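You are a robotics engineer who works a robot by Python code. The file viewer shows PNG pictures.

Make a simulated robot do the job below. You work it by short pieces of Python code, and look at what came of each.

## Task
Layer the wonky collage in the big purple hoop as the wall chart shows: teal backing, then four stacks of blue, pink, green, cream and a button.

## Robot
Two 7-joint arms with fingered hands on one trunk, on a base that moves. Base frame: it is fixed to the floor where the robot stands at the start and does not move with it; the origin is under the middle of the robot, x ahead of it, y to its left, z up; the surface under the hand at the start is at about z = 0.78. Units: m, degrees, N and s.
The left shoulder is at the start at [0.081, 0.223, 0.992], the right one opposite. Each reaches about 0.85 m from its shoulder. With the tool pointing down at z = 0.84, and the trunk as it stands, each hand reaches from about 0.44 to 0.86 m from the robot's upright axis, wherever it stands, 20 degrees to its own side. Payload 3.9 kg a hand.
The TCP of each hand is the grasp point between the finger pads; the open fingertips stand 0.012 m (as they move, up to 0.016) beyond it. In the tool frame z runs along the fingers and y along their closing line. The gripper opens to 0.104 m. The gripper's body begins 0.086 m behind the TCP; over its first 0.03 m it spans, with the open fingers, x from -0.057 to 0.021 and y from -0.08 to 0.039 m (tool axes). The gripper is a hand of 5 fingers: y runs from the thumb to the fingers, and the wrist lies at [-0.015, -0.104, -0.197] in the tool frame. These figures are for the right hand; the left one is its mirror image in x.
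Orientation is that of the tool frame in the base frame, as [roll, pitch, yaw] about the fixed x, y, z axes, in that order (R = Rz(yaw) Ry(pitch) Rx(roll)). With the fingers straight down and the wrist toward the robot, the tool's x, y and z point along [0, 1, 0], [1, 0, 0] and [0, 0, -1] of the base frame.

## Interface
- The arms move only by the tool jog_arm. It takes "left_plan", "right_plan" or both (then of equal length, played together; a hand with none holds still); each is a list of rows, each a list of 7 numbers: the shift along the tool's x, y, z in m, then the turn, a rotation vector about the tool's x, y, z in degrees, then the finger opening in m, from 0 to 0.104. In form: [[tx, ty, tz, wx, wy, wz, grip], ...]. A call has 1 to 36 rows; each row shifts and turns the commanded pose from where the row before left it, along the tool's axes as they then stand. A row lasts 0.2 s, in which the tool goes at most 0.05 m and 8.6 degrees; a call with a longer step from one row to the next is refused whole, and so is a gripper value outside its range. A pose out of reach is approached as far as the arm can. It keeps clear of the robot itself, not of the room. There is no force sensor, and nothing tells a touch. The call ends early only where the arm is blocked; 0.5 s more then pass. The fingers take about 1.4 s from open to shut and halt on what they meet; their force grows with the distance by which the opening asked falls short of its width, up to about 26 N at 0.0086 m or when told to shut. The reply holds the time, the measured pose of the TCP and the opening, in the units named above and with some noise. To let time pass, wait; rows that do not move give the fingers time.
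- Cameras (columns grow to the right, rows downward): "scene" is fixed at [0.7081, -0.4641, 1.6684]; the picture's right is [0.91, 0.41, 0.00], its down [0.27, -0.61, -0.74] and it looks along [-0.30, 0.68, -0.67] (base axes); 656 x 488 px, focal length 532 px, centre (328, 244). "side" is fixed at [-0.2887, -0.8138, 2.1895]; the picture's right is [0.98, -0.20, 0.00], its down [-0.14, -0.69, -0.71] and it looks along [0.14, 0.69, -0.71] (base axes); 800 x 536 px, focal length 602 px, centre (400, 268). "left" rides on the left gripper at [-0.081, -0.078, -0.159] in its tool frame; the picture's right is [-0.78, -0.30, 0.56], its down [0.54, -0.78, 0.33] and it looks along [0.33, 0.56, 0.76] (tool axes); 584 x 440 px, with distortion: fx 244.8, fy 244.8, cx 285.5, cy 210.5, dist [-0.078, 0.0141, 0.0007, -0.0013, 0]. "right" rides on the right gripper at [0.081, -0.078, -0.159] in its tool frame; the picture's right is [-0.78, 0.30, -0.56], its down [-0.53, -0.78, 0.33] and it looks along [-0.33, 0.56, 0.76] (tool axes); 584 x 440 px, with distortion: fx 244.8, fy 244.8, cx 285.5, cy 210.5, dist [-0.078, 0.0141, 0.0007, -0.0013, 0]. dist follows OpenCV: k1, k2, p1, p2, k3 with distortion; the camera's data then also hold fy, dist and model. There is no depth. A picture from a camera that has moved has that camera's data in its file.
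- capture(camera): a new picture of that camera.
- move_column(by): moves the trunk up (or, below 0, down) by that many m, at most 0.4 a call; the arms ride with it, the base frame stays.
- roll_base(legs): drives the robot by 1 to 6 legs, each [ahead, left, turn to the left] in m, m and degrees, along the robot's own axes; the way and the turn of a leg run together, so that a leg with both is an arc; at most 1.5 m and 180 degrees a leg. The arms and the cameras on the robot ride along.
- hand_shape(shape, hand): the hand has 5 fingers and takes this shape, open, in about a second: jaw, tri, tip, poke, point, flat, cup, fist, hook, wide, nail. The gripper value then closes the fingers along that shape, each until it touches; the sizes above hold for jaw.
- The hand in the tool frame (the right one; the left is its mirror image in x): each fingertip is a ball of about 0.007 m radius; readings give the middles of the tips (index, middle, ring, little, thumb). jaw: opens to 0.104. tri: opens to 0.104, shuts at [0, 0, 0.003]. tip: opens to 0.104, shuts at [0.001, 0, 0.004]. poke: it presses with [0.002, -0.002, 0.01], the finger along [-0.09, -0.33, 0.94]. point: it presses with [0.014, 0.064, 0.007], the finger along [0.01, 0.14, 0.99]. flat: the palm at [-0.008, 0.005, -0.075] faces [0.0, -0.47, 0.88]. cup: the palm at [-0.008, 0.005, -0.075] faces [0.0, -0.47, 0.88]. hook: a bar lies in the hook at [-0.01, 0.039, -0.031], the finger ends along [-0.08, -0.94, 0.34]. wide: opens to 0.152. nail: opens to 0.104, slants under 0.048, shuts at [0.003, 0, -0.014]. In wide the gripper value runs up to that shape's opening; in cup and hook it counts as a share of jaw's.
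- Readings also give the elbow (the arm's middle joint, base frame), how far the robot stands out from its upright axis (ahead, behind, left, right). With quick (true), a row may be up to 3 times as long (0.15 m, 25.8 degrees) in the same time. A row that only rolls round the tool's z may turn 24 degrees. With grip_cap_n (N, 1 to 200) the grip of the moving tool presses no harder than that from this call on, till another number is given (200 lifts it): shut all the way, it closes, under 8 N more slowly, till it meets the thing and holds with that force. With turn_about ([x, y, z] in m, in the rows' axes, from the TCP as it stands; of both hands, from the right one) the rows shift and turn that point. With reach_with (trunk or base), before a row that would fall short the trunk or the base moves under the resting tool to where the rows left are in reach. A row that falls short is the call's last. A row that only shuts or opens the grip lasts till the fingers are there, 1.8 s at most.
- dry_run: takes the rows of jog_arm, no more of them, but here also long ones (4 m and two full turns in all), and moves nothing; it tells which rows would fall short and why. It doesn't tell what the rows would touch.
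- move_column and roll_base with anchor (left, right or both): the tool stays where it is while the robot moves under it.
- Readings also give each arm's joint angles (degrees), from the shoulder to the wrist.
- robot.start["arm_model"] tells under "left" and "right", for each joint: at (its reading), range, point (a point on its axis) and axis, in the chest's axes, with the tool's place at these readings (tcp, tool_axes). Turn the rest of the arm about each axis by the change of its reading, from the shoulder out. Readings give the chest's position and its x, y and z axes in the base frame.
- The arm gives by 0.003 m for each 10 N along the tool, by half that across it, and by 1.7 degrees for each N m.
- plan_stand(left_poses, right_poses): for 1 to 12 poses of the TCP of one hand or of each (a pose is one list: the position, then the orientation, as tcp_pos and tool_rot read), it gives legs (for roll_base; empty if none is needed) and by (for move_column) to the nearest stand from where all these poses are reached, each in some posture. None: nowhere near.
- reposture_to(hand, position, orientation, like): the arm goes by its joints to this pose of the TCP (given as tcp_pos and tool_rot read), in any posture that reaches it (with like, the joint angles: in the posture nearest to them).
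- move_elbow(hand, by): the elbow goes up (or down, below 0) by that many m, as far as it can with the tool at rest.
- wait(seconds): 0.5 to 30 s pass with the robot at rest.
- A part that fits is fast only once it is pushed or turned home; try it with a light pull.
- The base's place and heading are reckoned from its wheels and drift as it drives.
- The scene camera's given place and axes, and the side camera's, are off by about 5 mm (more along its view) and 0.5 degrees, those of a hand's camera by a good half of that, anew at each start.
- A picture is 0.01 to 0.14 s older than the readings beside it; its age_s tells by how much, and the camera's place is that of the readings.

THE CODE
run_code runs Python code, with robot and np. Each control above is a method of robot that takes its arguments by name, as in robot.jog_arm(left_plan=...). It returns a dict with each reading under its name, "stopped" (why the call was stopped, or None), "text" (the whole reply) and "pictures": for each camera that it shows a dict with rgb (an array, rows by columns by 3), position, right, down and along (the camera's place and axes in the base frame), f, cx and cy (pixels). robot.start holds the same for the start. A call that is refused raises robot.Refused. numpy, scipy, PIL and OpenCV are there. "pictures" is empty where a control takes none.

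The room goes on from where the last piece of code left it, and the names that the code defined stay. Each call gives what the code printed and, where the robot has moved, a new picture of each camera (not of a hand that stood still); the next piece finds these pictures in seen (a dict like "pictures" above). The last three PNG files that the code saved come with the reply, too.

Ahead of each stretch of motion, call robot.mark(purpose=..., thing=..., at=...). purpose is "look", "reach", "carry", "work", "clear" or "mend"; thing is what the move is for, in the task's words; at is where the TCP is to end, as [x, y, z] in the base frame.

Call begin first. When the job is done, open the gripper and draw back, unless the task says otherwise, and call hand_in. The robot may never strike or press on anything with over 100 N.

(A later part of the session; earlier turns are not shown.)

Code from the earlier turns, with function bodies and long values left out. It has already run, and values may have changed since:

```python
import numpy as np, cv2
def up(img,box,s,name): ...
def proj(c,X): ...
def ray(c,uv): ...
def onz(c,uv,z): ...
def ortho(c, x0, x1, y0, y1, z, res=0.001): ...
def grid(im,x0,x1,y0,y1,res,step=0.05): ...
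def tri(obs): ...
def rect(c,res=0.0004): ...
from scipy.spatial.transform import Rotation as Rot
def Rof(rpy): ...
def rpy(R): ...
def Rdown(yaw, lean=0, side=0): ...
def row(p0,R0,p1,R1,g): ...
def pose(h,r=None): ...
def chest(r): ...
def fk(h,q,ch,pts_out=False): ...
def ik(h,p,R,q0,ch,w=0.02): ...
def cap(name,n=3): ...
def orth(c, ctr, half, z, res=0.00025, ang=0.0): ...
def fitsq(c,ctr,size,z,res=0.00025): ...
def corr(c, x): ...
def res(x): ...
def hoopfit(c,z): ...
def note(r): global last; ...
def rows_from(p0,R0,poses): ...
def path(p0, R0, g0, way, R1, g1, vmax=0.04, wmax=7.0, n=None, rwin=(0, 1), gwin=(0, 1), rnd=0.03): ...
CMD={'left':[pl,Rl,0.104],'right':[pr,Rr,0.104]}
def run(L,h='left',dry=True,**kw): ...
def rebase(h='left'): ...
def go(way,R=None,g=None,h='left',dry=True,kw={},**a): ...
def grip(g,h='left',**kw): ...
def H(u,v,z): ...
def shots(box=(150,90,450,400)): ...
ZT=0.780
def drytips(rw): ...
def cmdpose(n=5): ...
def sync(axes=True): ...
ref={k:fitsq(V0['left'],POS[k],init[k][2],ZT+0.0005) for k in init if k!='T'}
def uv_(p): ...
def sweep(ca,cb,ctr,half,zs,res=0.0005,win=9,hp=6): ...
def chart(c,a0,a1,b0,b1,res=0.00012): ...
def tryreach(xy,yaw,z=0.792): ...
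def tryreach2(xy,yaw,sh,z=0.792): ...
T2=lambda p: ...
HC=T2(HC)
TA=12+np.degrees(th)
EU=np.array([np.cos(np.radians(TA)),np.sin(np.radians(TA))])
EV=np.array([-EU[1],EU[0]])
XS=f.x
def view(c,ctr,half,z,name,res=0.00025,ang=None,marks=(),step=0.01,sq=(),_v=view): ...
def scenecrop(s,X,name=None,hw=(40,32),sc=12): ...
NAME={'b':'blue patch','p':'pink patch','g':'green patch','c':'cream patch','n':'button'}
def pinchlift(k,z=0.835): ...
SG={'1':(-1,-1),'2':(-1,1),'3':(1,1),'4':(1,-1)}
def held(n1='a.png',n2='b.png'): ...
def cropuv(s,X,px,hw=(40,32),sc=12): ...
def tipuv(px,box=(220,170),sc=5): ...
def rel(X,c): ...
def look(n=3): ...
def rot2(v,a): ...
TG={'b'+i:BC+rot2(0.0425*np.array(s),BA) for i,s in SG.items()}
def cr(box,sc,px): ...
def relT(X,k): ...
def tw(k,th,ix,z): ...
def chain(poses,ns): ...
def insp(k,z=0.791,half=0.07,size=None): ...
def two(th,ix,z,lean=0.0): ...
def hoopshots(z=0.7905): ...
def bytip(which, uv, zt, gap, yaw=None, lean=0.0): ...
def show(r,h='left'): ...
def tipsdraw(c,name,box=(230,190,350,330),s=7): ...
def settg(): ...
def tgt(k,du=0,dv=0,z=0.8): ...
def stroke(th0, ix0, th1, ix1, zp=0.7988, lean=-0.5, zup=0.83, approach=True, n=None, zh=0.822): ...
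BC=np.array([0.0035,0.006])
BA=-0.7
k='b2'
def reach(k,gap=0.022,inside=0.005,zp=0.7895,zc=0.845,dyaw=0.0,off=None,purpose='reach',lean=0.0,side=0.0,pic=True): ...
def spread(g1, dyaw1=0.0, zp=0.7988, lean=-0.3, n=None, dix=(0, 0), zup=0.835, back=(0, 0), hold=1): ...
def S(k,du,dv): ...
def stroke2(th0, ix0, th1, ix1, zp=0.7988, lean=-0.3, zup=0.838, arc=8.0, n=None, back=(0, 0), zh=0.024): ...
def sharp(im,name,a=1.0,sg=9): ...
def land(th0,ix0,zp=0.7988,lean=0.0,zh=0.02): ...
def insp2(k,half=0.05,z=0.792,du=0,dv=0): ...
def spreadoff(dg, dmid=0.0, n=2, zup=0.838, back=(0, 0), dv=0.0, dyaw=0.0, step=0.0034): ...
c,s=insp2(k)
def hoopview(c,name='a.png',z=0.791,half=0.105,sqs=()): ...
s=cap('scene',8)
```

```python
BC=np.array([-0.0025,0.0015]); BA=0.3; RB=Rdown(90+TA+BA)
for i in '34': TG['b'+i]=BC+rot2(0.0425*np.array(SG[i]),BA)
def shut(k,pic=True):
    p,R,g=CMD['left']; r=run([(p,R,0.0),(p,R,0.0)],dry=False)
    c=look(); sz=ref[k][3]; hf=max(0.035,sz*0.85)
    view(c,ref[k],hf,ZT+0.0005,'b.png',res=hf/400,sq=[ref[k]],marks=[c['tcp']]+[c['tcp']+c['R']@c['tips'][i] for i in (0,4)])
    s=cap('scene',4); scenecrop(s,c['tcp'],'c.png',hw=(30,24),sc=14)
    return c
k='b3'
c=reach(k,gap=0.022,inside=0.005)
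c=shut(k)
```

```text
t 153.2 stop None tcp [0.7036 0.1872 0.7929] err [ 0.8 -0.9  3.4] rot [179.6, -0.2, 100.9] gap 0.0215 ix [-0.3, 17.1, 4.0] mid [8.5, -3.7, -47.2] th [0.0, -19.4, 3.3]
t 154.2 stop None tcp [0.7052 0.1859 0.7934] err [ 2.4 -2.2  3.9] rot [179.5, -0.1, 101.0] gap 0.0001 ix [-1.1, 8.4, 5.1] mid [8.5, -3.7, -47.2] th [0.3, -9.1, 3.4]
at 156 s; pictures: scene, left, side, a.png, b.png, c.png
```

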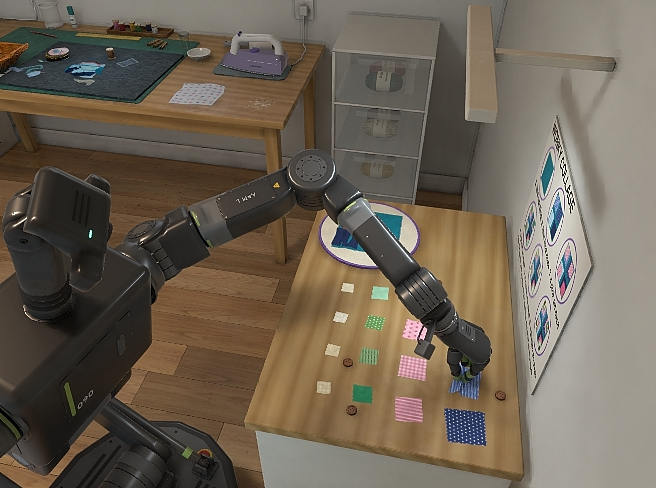

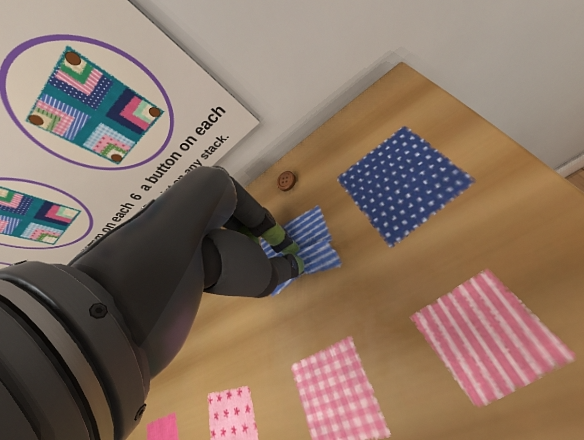

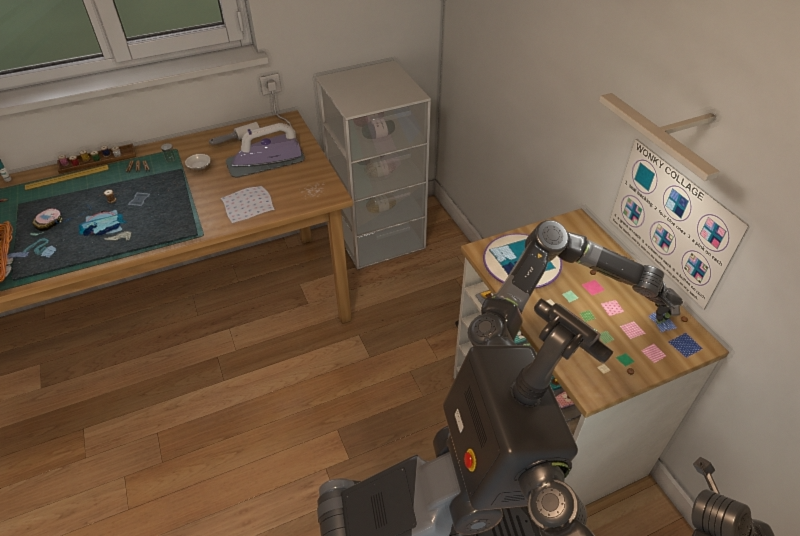

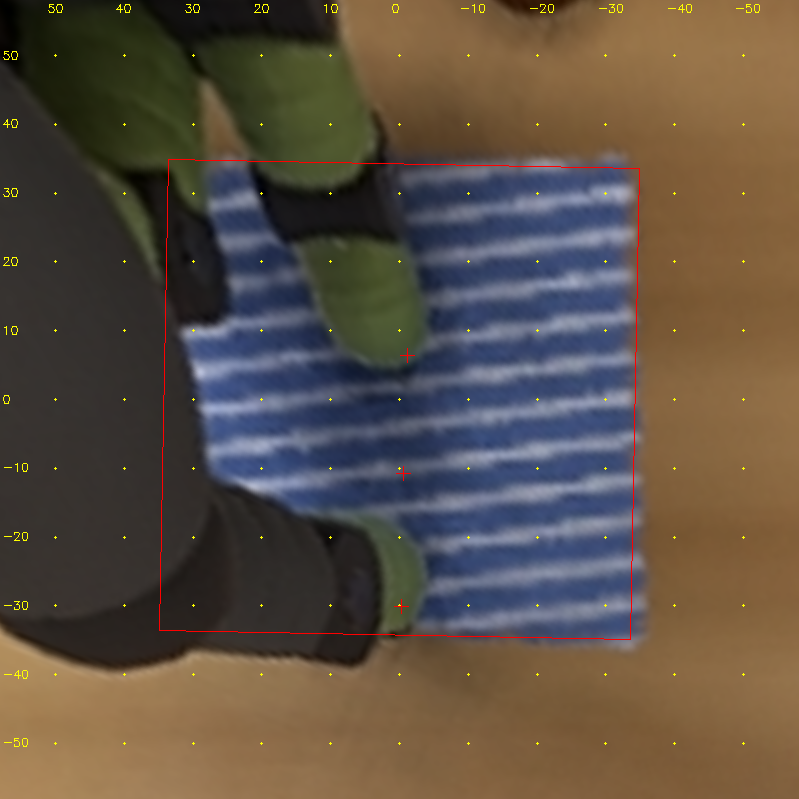

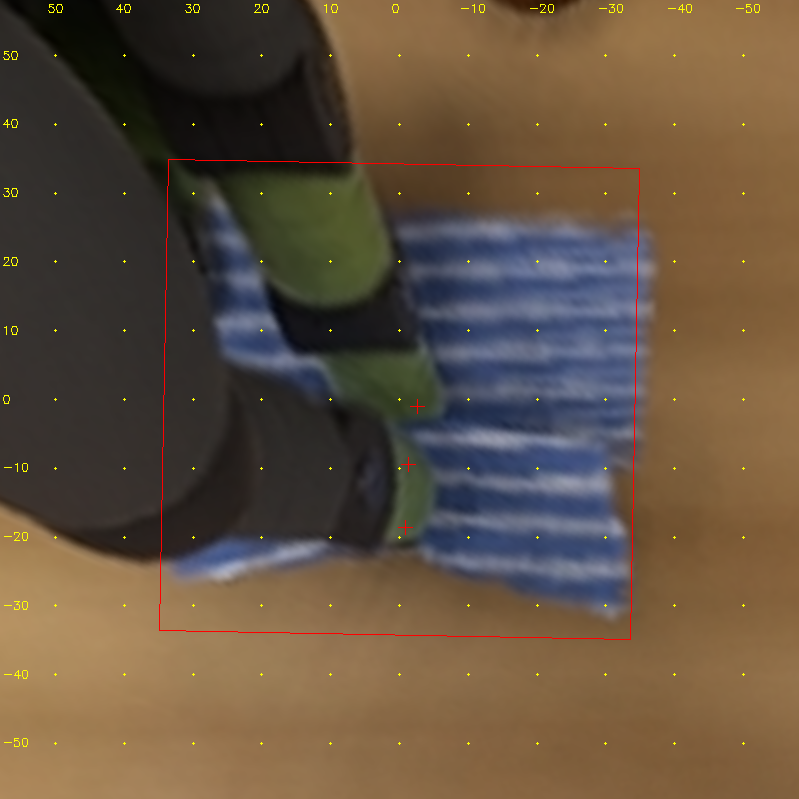

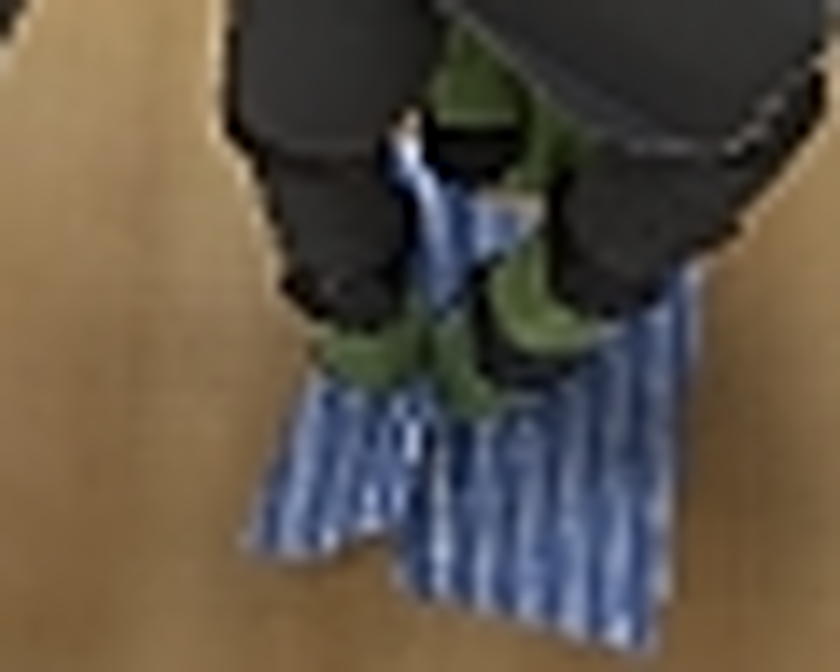

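```python
def carry(k,W,zc=0.852,dyaw=0.0,dv=0.0,lead=(0.03,0.008)):
    p,R,g=CMD['left']; R1=Rdown(90+TA+BA+dyaw)
    robot.mark(purpose='carry',thing=NAME[k[0]],at=[float(v) for v in tgt(k,0,0,0.802)])
    a=tgt(k,W[0][0]/1000,dv,W[0][1]); b=tgt(k,W[0][0]/1000+lead[0],dv,W[0][1]+lead[1])
    L=path(p,R,g,[[p[0],p[1],zc],b,a],R1,g,rwin=(0.1,0.8),vmax=0.044)
    L+=[(np.array(tgt(k,du/1000,dv,z)),R1,g) for du,z in W[1:]]
    return run(L)
r=carry(k,[(33,0.843),(26,0.834),(11,0.825),(-2,0.818),(-7,0.8135)])
c,s=insp2(k)
```

```text
t 160.2 stop None tcp [0.4092 0.5742 0.8118] err [-0.2  0.3 -1.7] rot [-179.8, 0.1, 101.9] gap 0.0001 ix [-2.2, 6.4, 5.0] mid [9.6, -2.4, -57.3] th [0.1, -6.8, 3.9]
tips [-14.4   0.4  17.4] [-1.2 -1.8 16.2] cam [-83.9 -80.1 180.7]
at 167 s; pictures: scene, left, side, a.png, b.png
```

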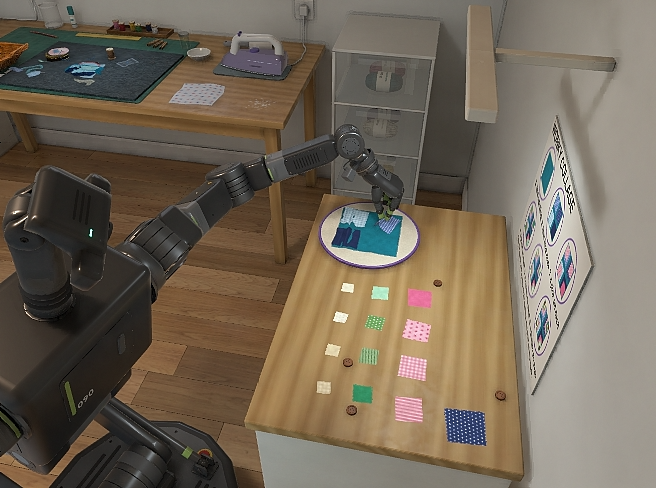

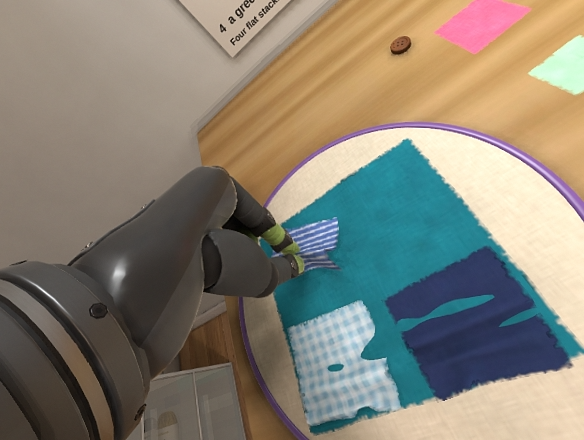

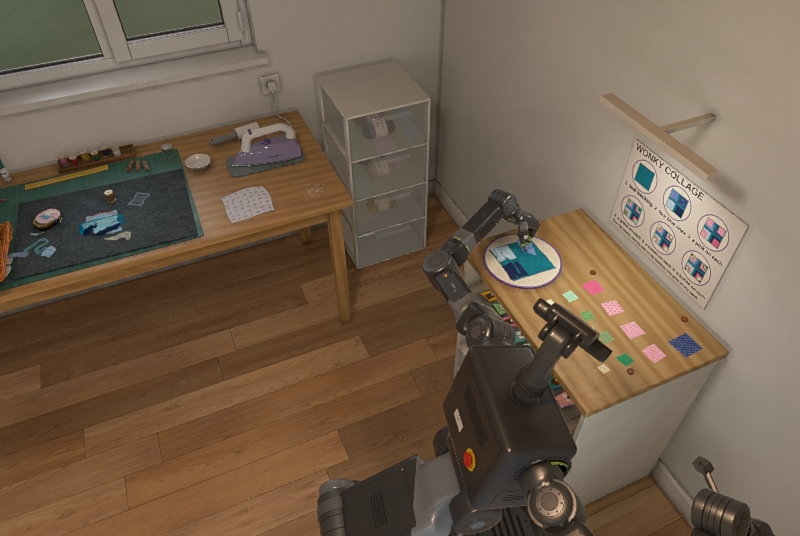

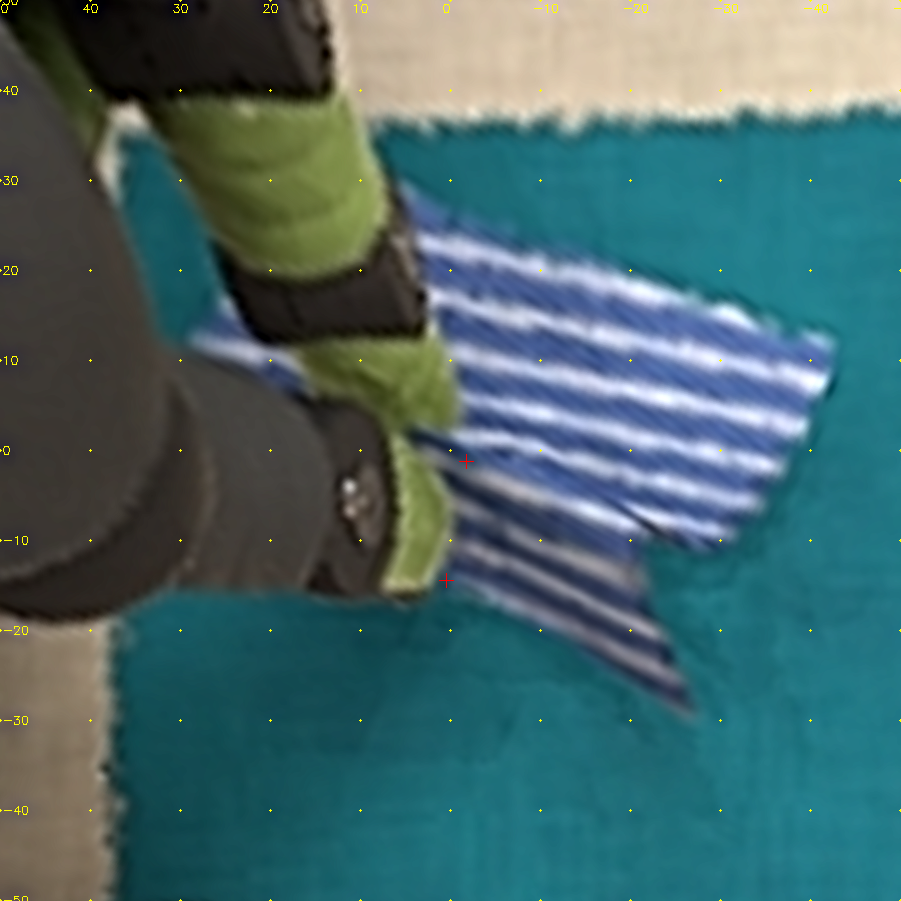

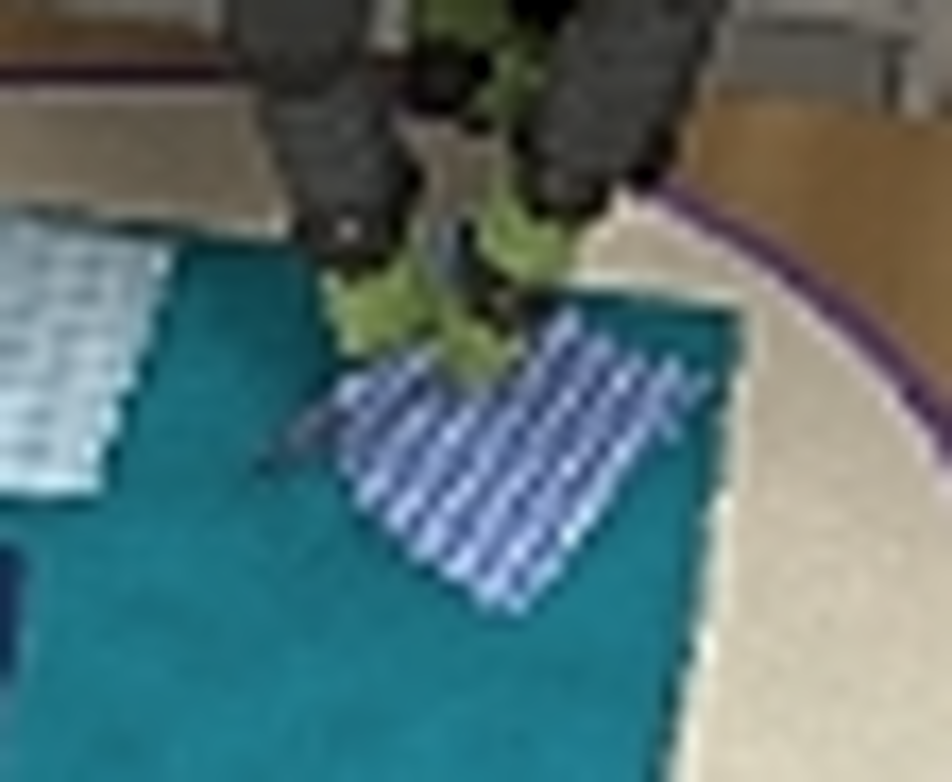

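```python
def sink(k,W,dv=0.0):
    return run([(np.array(tgt(k,du/1000,dv/1000,z)),Rdown(90+TA+BA+dy),0.0) for du,z,dy in W])
r=sink(k,[(-9,0.8125,7.5),(-11,0.8105,15),(-11,0.8075,21),(-7.5,0.8048,21),(-3.5,0.8025,21),(-2.5,0.7995,21)],dv=0.5)
c,s=insp2(k)
```

```text
t 172.7 stop None tcp [0.4132 0.5746 0.8027] err [-0.5 -0.7  3.2] rot [179.8, 0.1, 123.1] gap 0.0001 ix [-0.8, 5.3, 5.1] mid [9.6, -2.4, -57.3] th [0.8, -6.9, 4.5]
tips [-9.7 -0.7  6.6] [2.3 2.3 6. ] cam [ -46. -102.  170.]
at 173 s; pictures: scene, left, side, a.png, b.png
```

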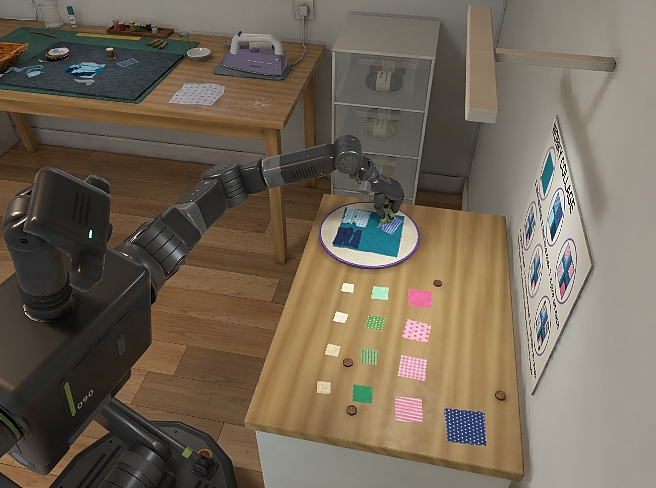

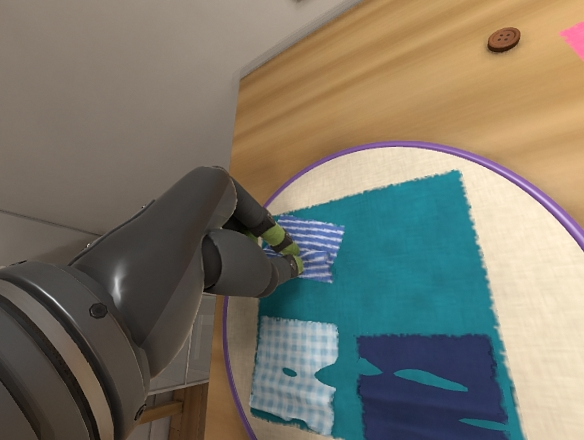

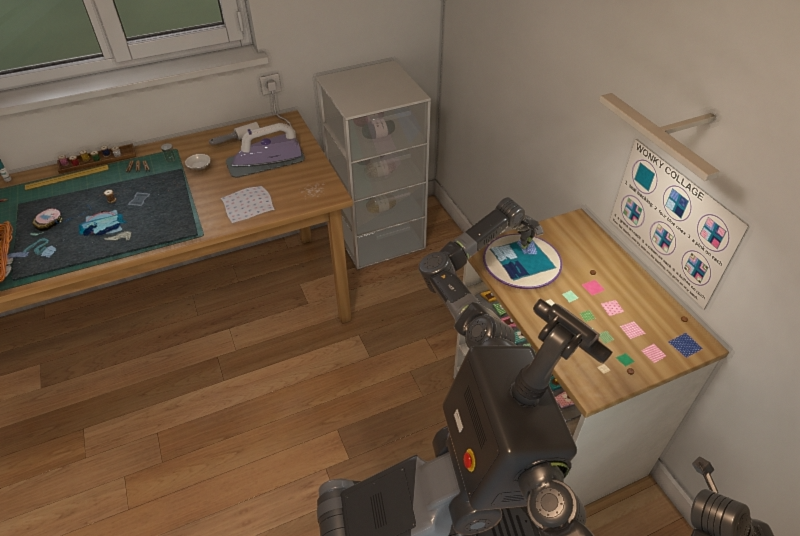

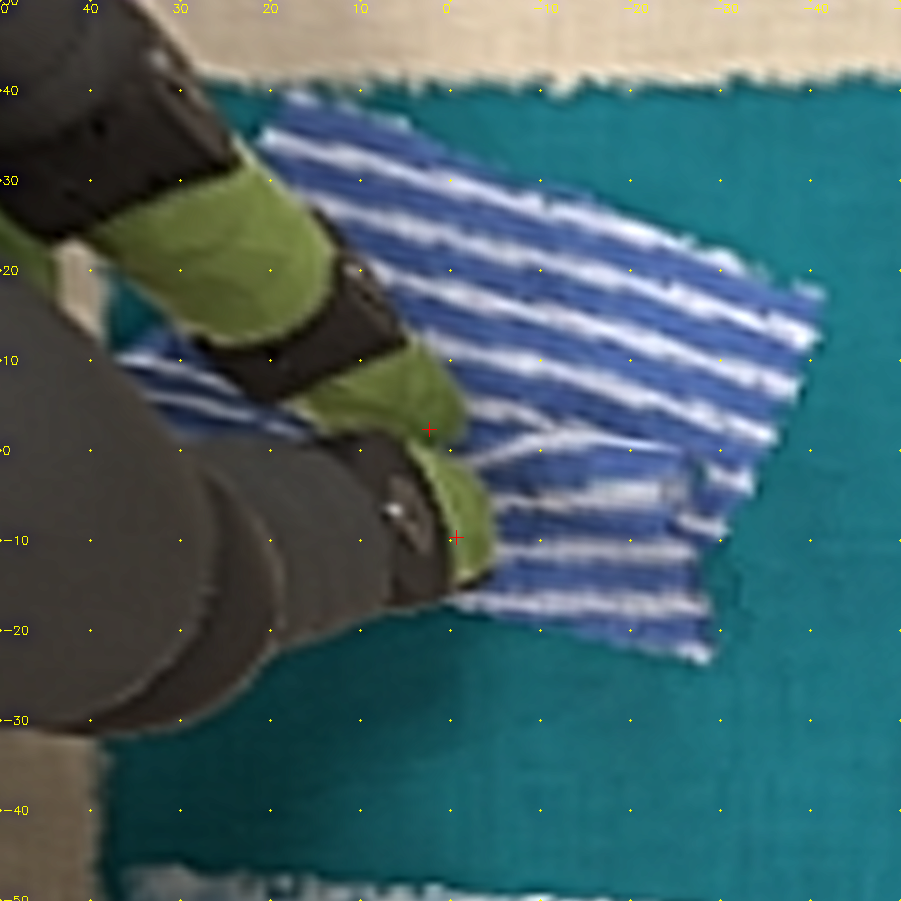

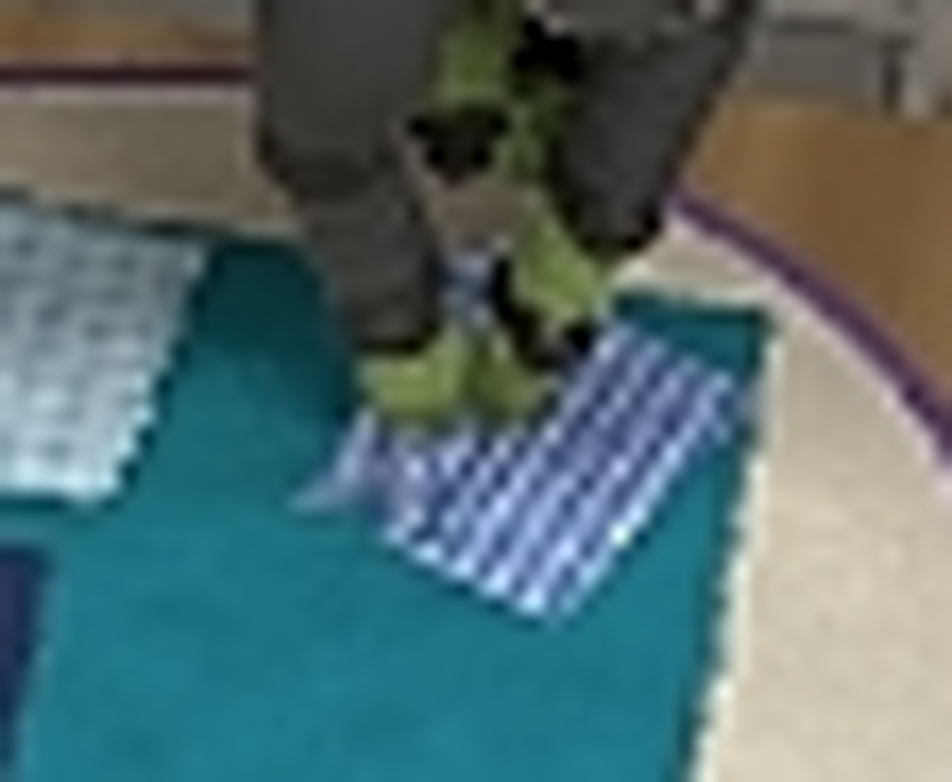

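```python
def spread(g1,dyaw1=0.0,zp=None,lean=0.0,n=None,dix=(0,0),zup=0.838,back=(0,0),step=0.0034):
    p,R,g=CMD['left']; ix=uv_(p+R@np.array([0,(g+0.0145)/2,0.0035])); y0=rpy(R)[2]; y1=90+TA+BA+dyaw1
    zp=p[2] if zp is None else zp
    n=n or max(2,int(round((g1-g)/0.006))); L=[]
    for i in range(1,n+1):
        t=i/n; L.append(bytip('ix',ix+np.array(dix)*t,zp,g+(g1-g)*t,y0+(y1-y0)*t,lean*t))
    p1,R1,_=L[-1]; b=np.r_[back[0]*EU+back[1]*EV,0]
    L+=[(p1+[0,0,0.007],R1,g1+step),(p1+[0,0,0.02]+0.3*b,R1,g1+2*step),(np.r_[p1[:2],zup]+b,R1,g1+3*step)]
    return run(L,grip_cap_n=200)
robot.mark(purpose='work',thing='blue patch, smooth it flat',at=[float(v) for v in tgt(k,-0.009,0.001,0.80)])
r=spread(0.024,15.0,dix=(6,2),zp=0.799)
c,s=insp2(k)
```

```text
t 174.5 stop None tcp [0.4062 0.5737 0.8382] err [-1.9  0.   0.2] rot [179.9, 0.0, 117.1] gap 0.0346 ix [0.2, 25.5, 4.2] mid [8.2, -3.8, -48.1] th [-0.6, -25.5, 2.4]
tips [-34.6  -6.7  45. ] [14.4  7.5 43.3] cam [-63.7 -97.6 206.2]
at 175 s; pictures: scene, left, side, a.png, b.png
```

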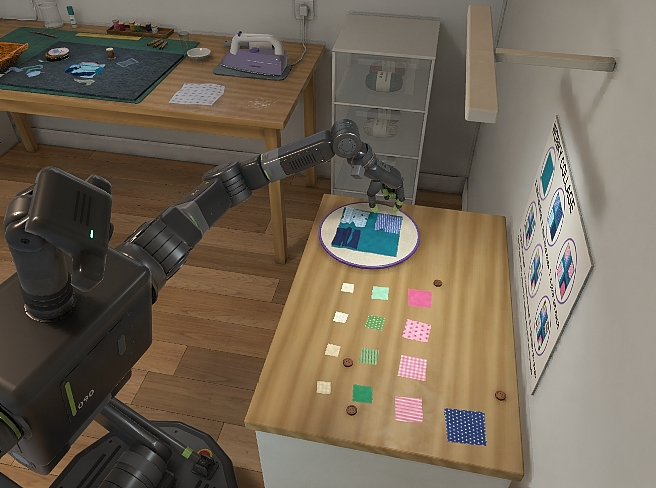

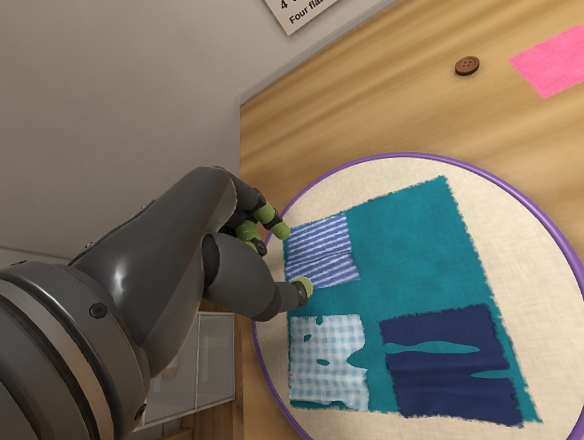

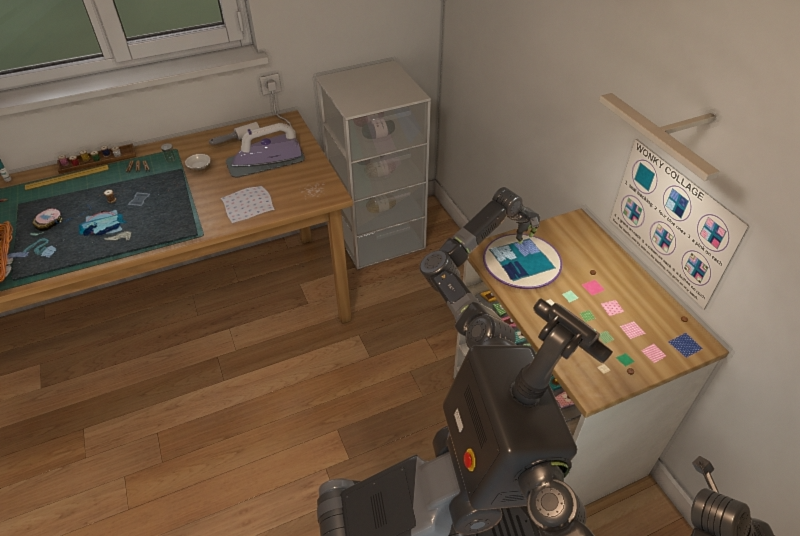

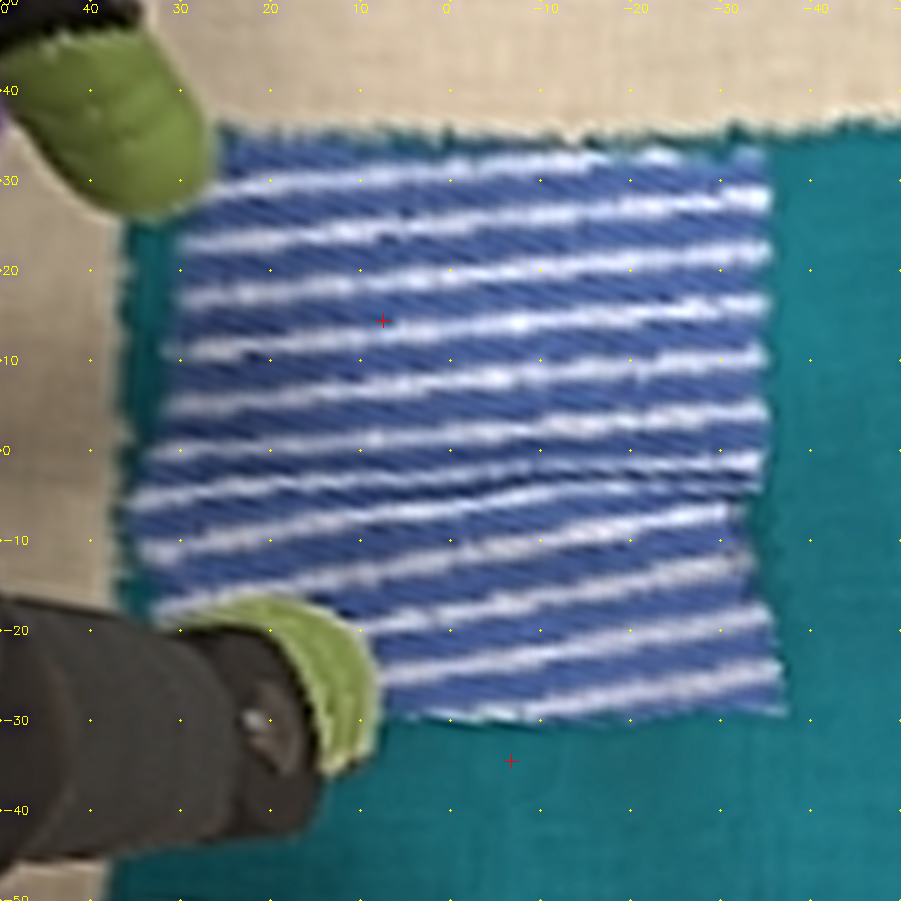

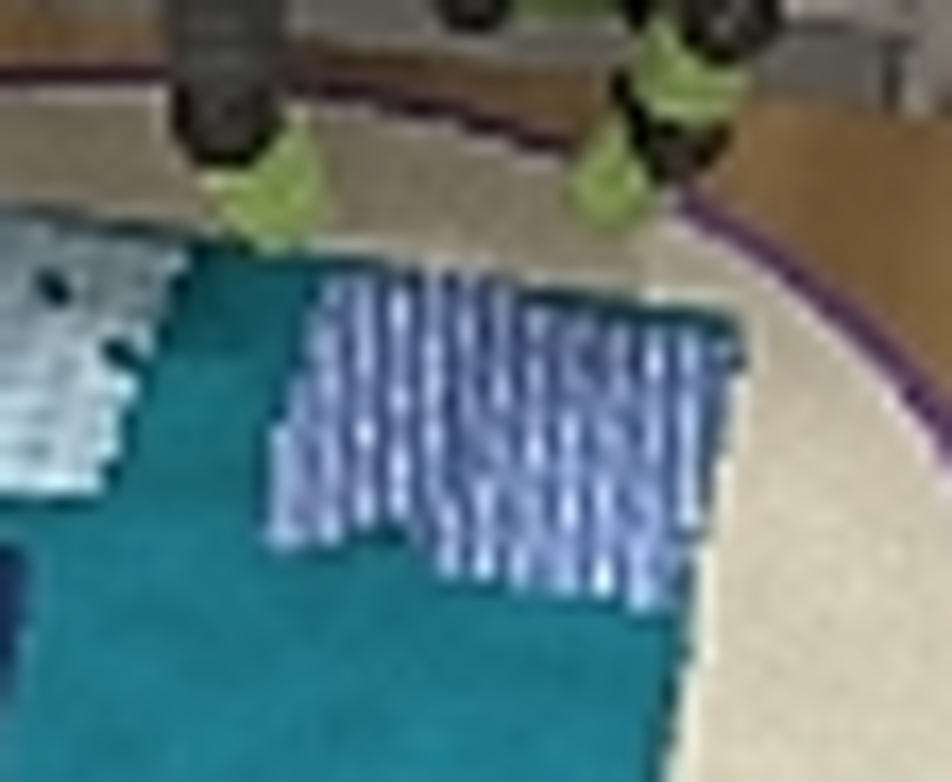

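```python
hoopview(c,'d.png',sqs=[(*tgt('b4')[:2],TA+BA,0.0699)])
```

```text
at 175 s; pictures: d.png
```

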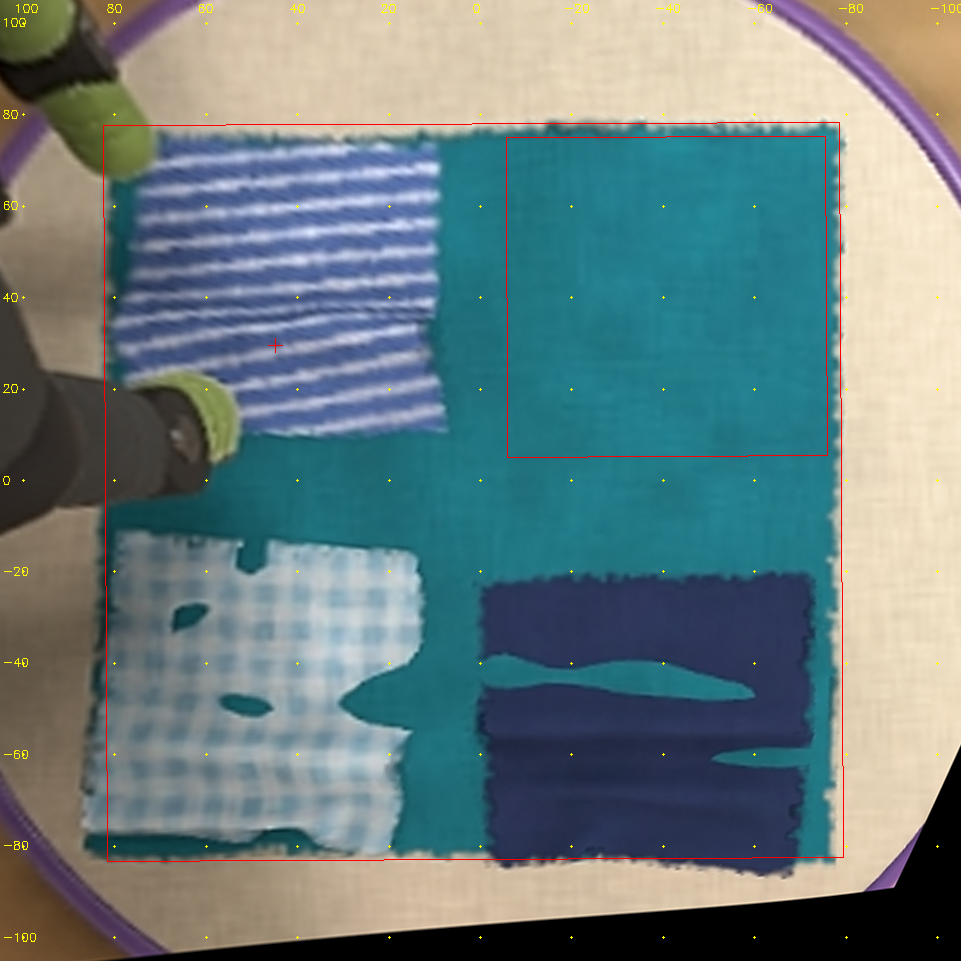

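```python
k='b4'
c=reach(k,gap=0.022,inside=0.005)
c=shut(k)
```

```text
t 178.9 stop None tcp [0.7247 0.0901 0.7932] err [ 0.5 -1.6  3.7] rot [179.9, -0.1, 107.5] gap 0.02 ix [-0.4, 18.3, 3.7] mid [8.6, -4.1, -46.5] th [0.6, -19.2, 3.7]
t 179.9 stop None tcp [0.725  0.0904 0.7931] err [ 0.8 -1.3  3.6] rot [179.8, 0.0, 107.5] gap 0.0 ix [-0.7, 6.1, 4.6] mid [8.4, -4.5, -48.5] th [-0.3, -9.0, 2.9]
at 180 s; pictures: scene, left, side, a.png, b.png, c.png
```

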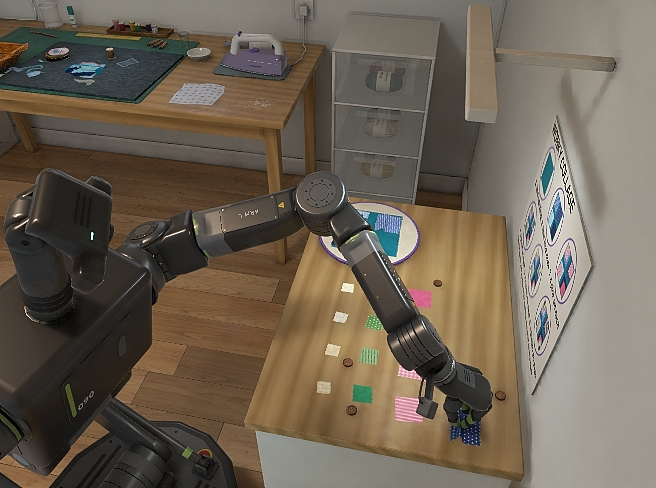

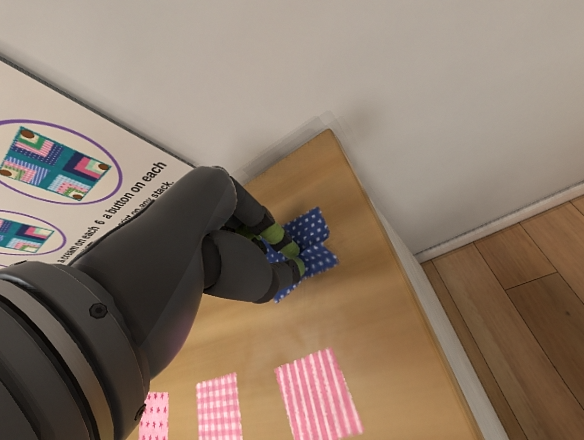

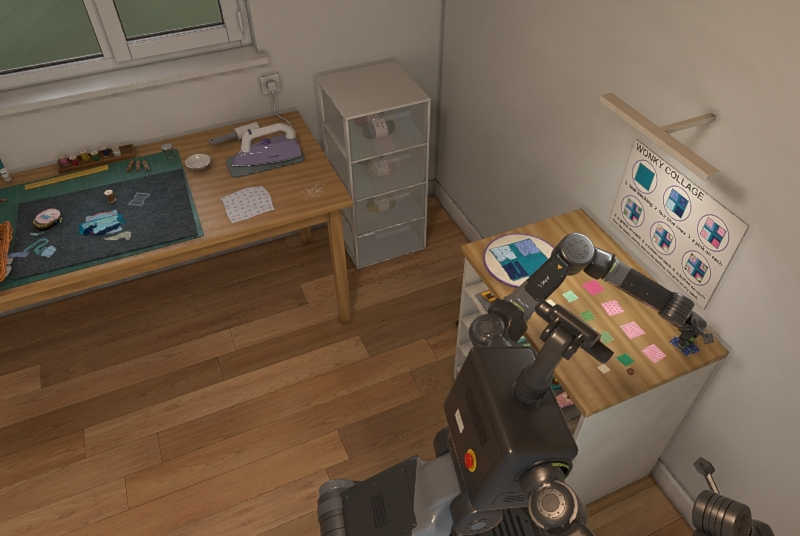

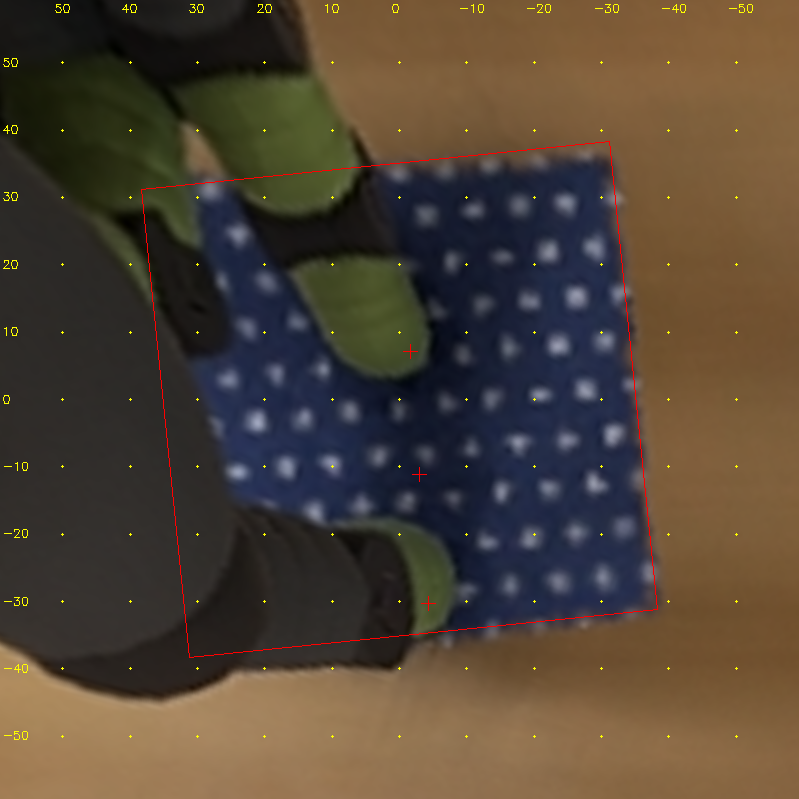

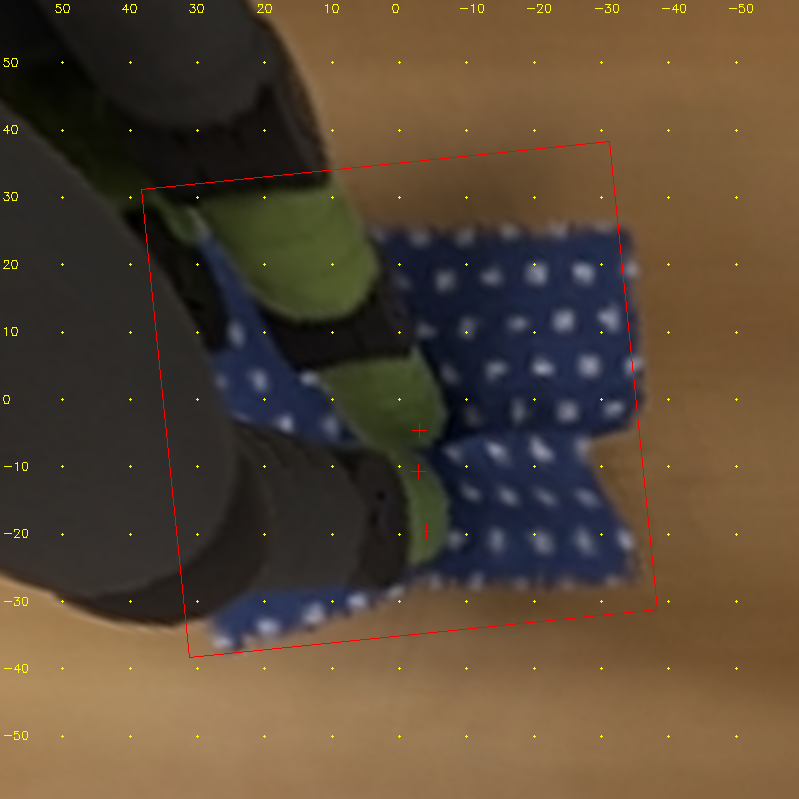

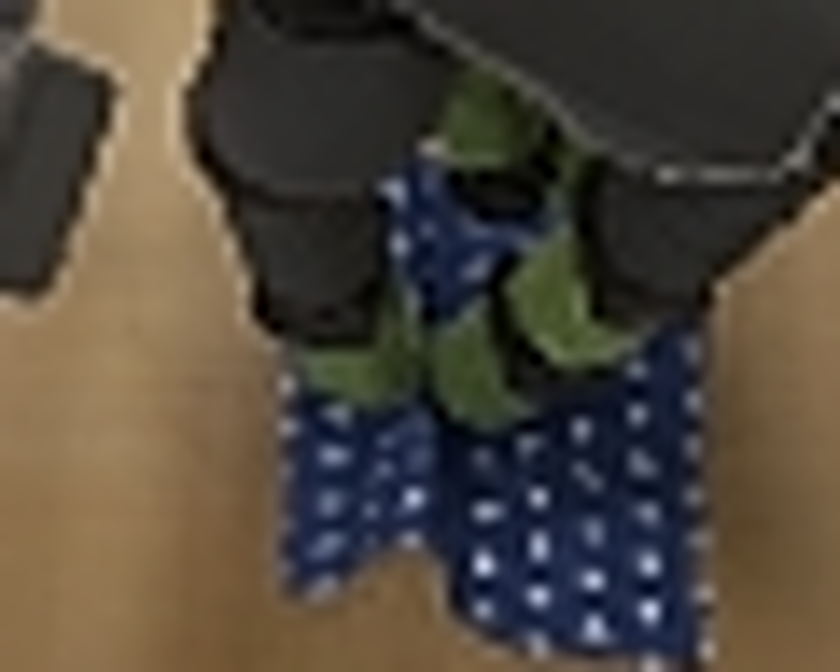

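```python
r=carry(k,[(33,0.843)],dyaw=15,lead=(0.012,0.009))
c,s=insp2(k,half=0.06,du=0.015)
tipsdraw(c,'c.png',box=(220,170,400,350),s=5)
```

```text
t 183.8 stop None tcp [0.4669 0.5016 0.8415] err [ 0.7  2.5 -1.5] rot [179.8, 0.0, 116.9] gap 0.0 ix [-1.8, 4.5, 4.1] mid [8.7, -3.3, -58.7] th [-0.2, -7.0, 3.6]
tips [27.8 -0.2 46.4] [39.3  1.2 45.9] cam [-19.1 -96.6 208.7]
at 190 s; pictures: scene, left, side, a.png, b.png, c.png
```

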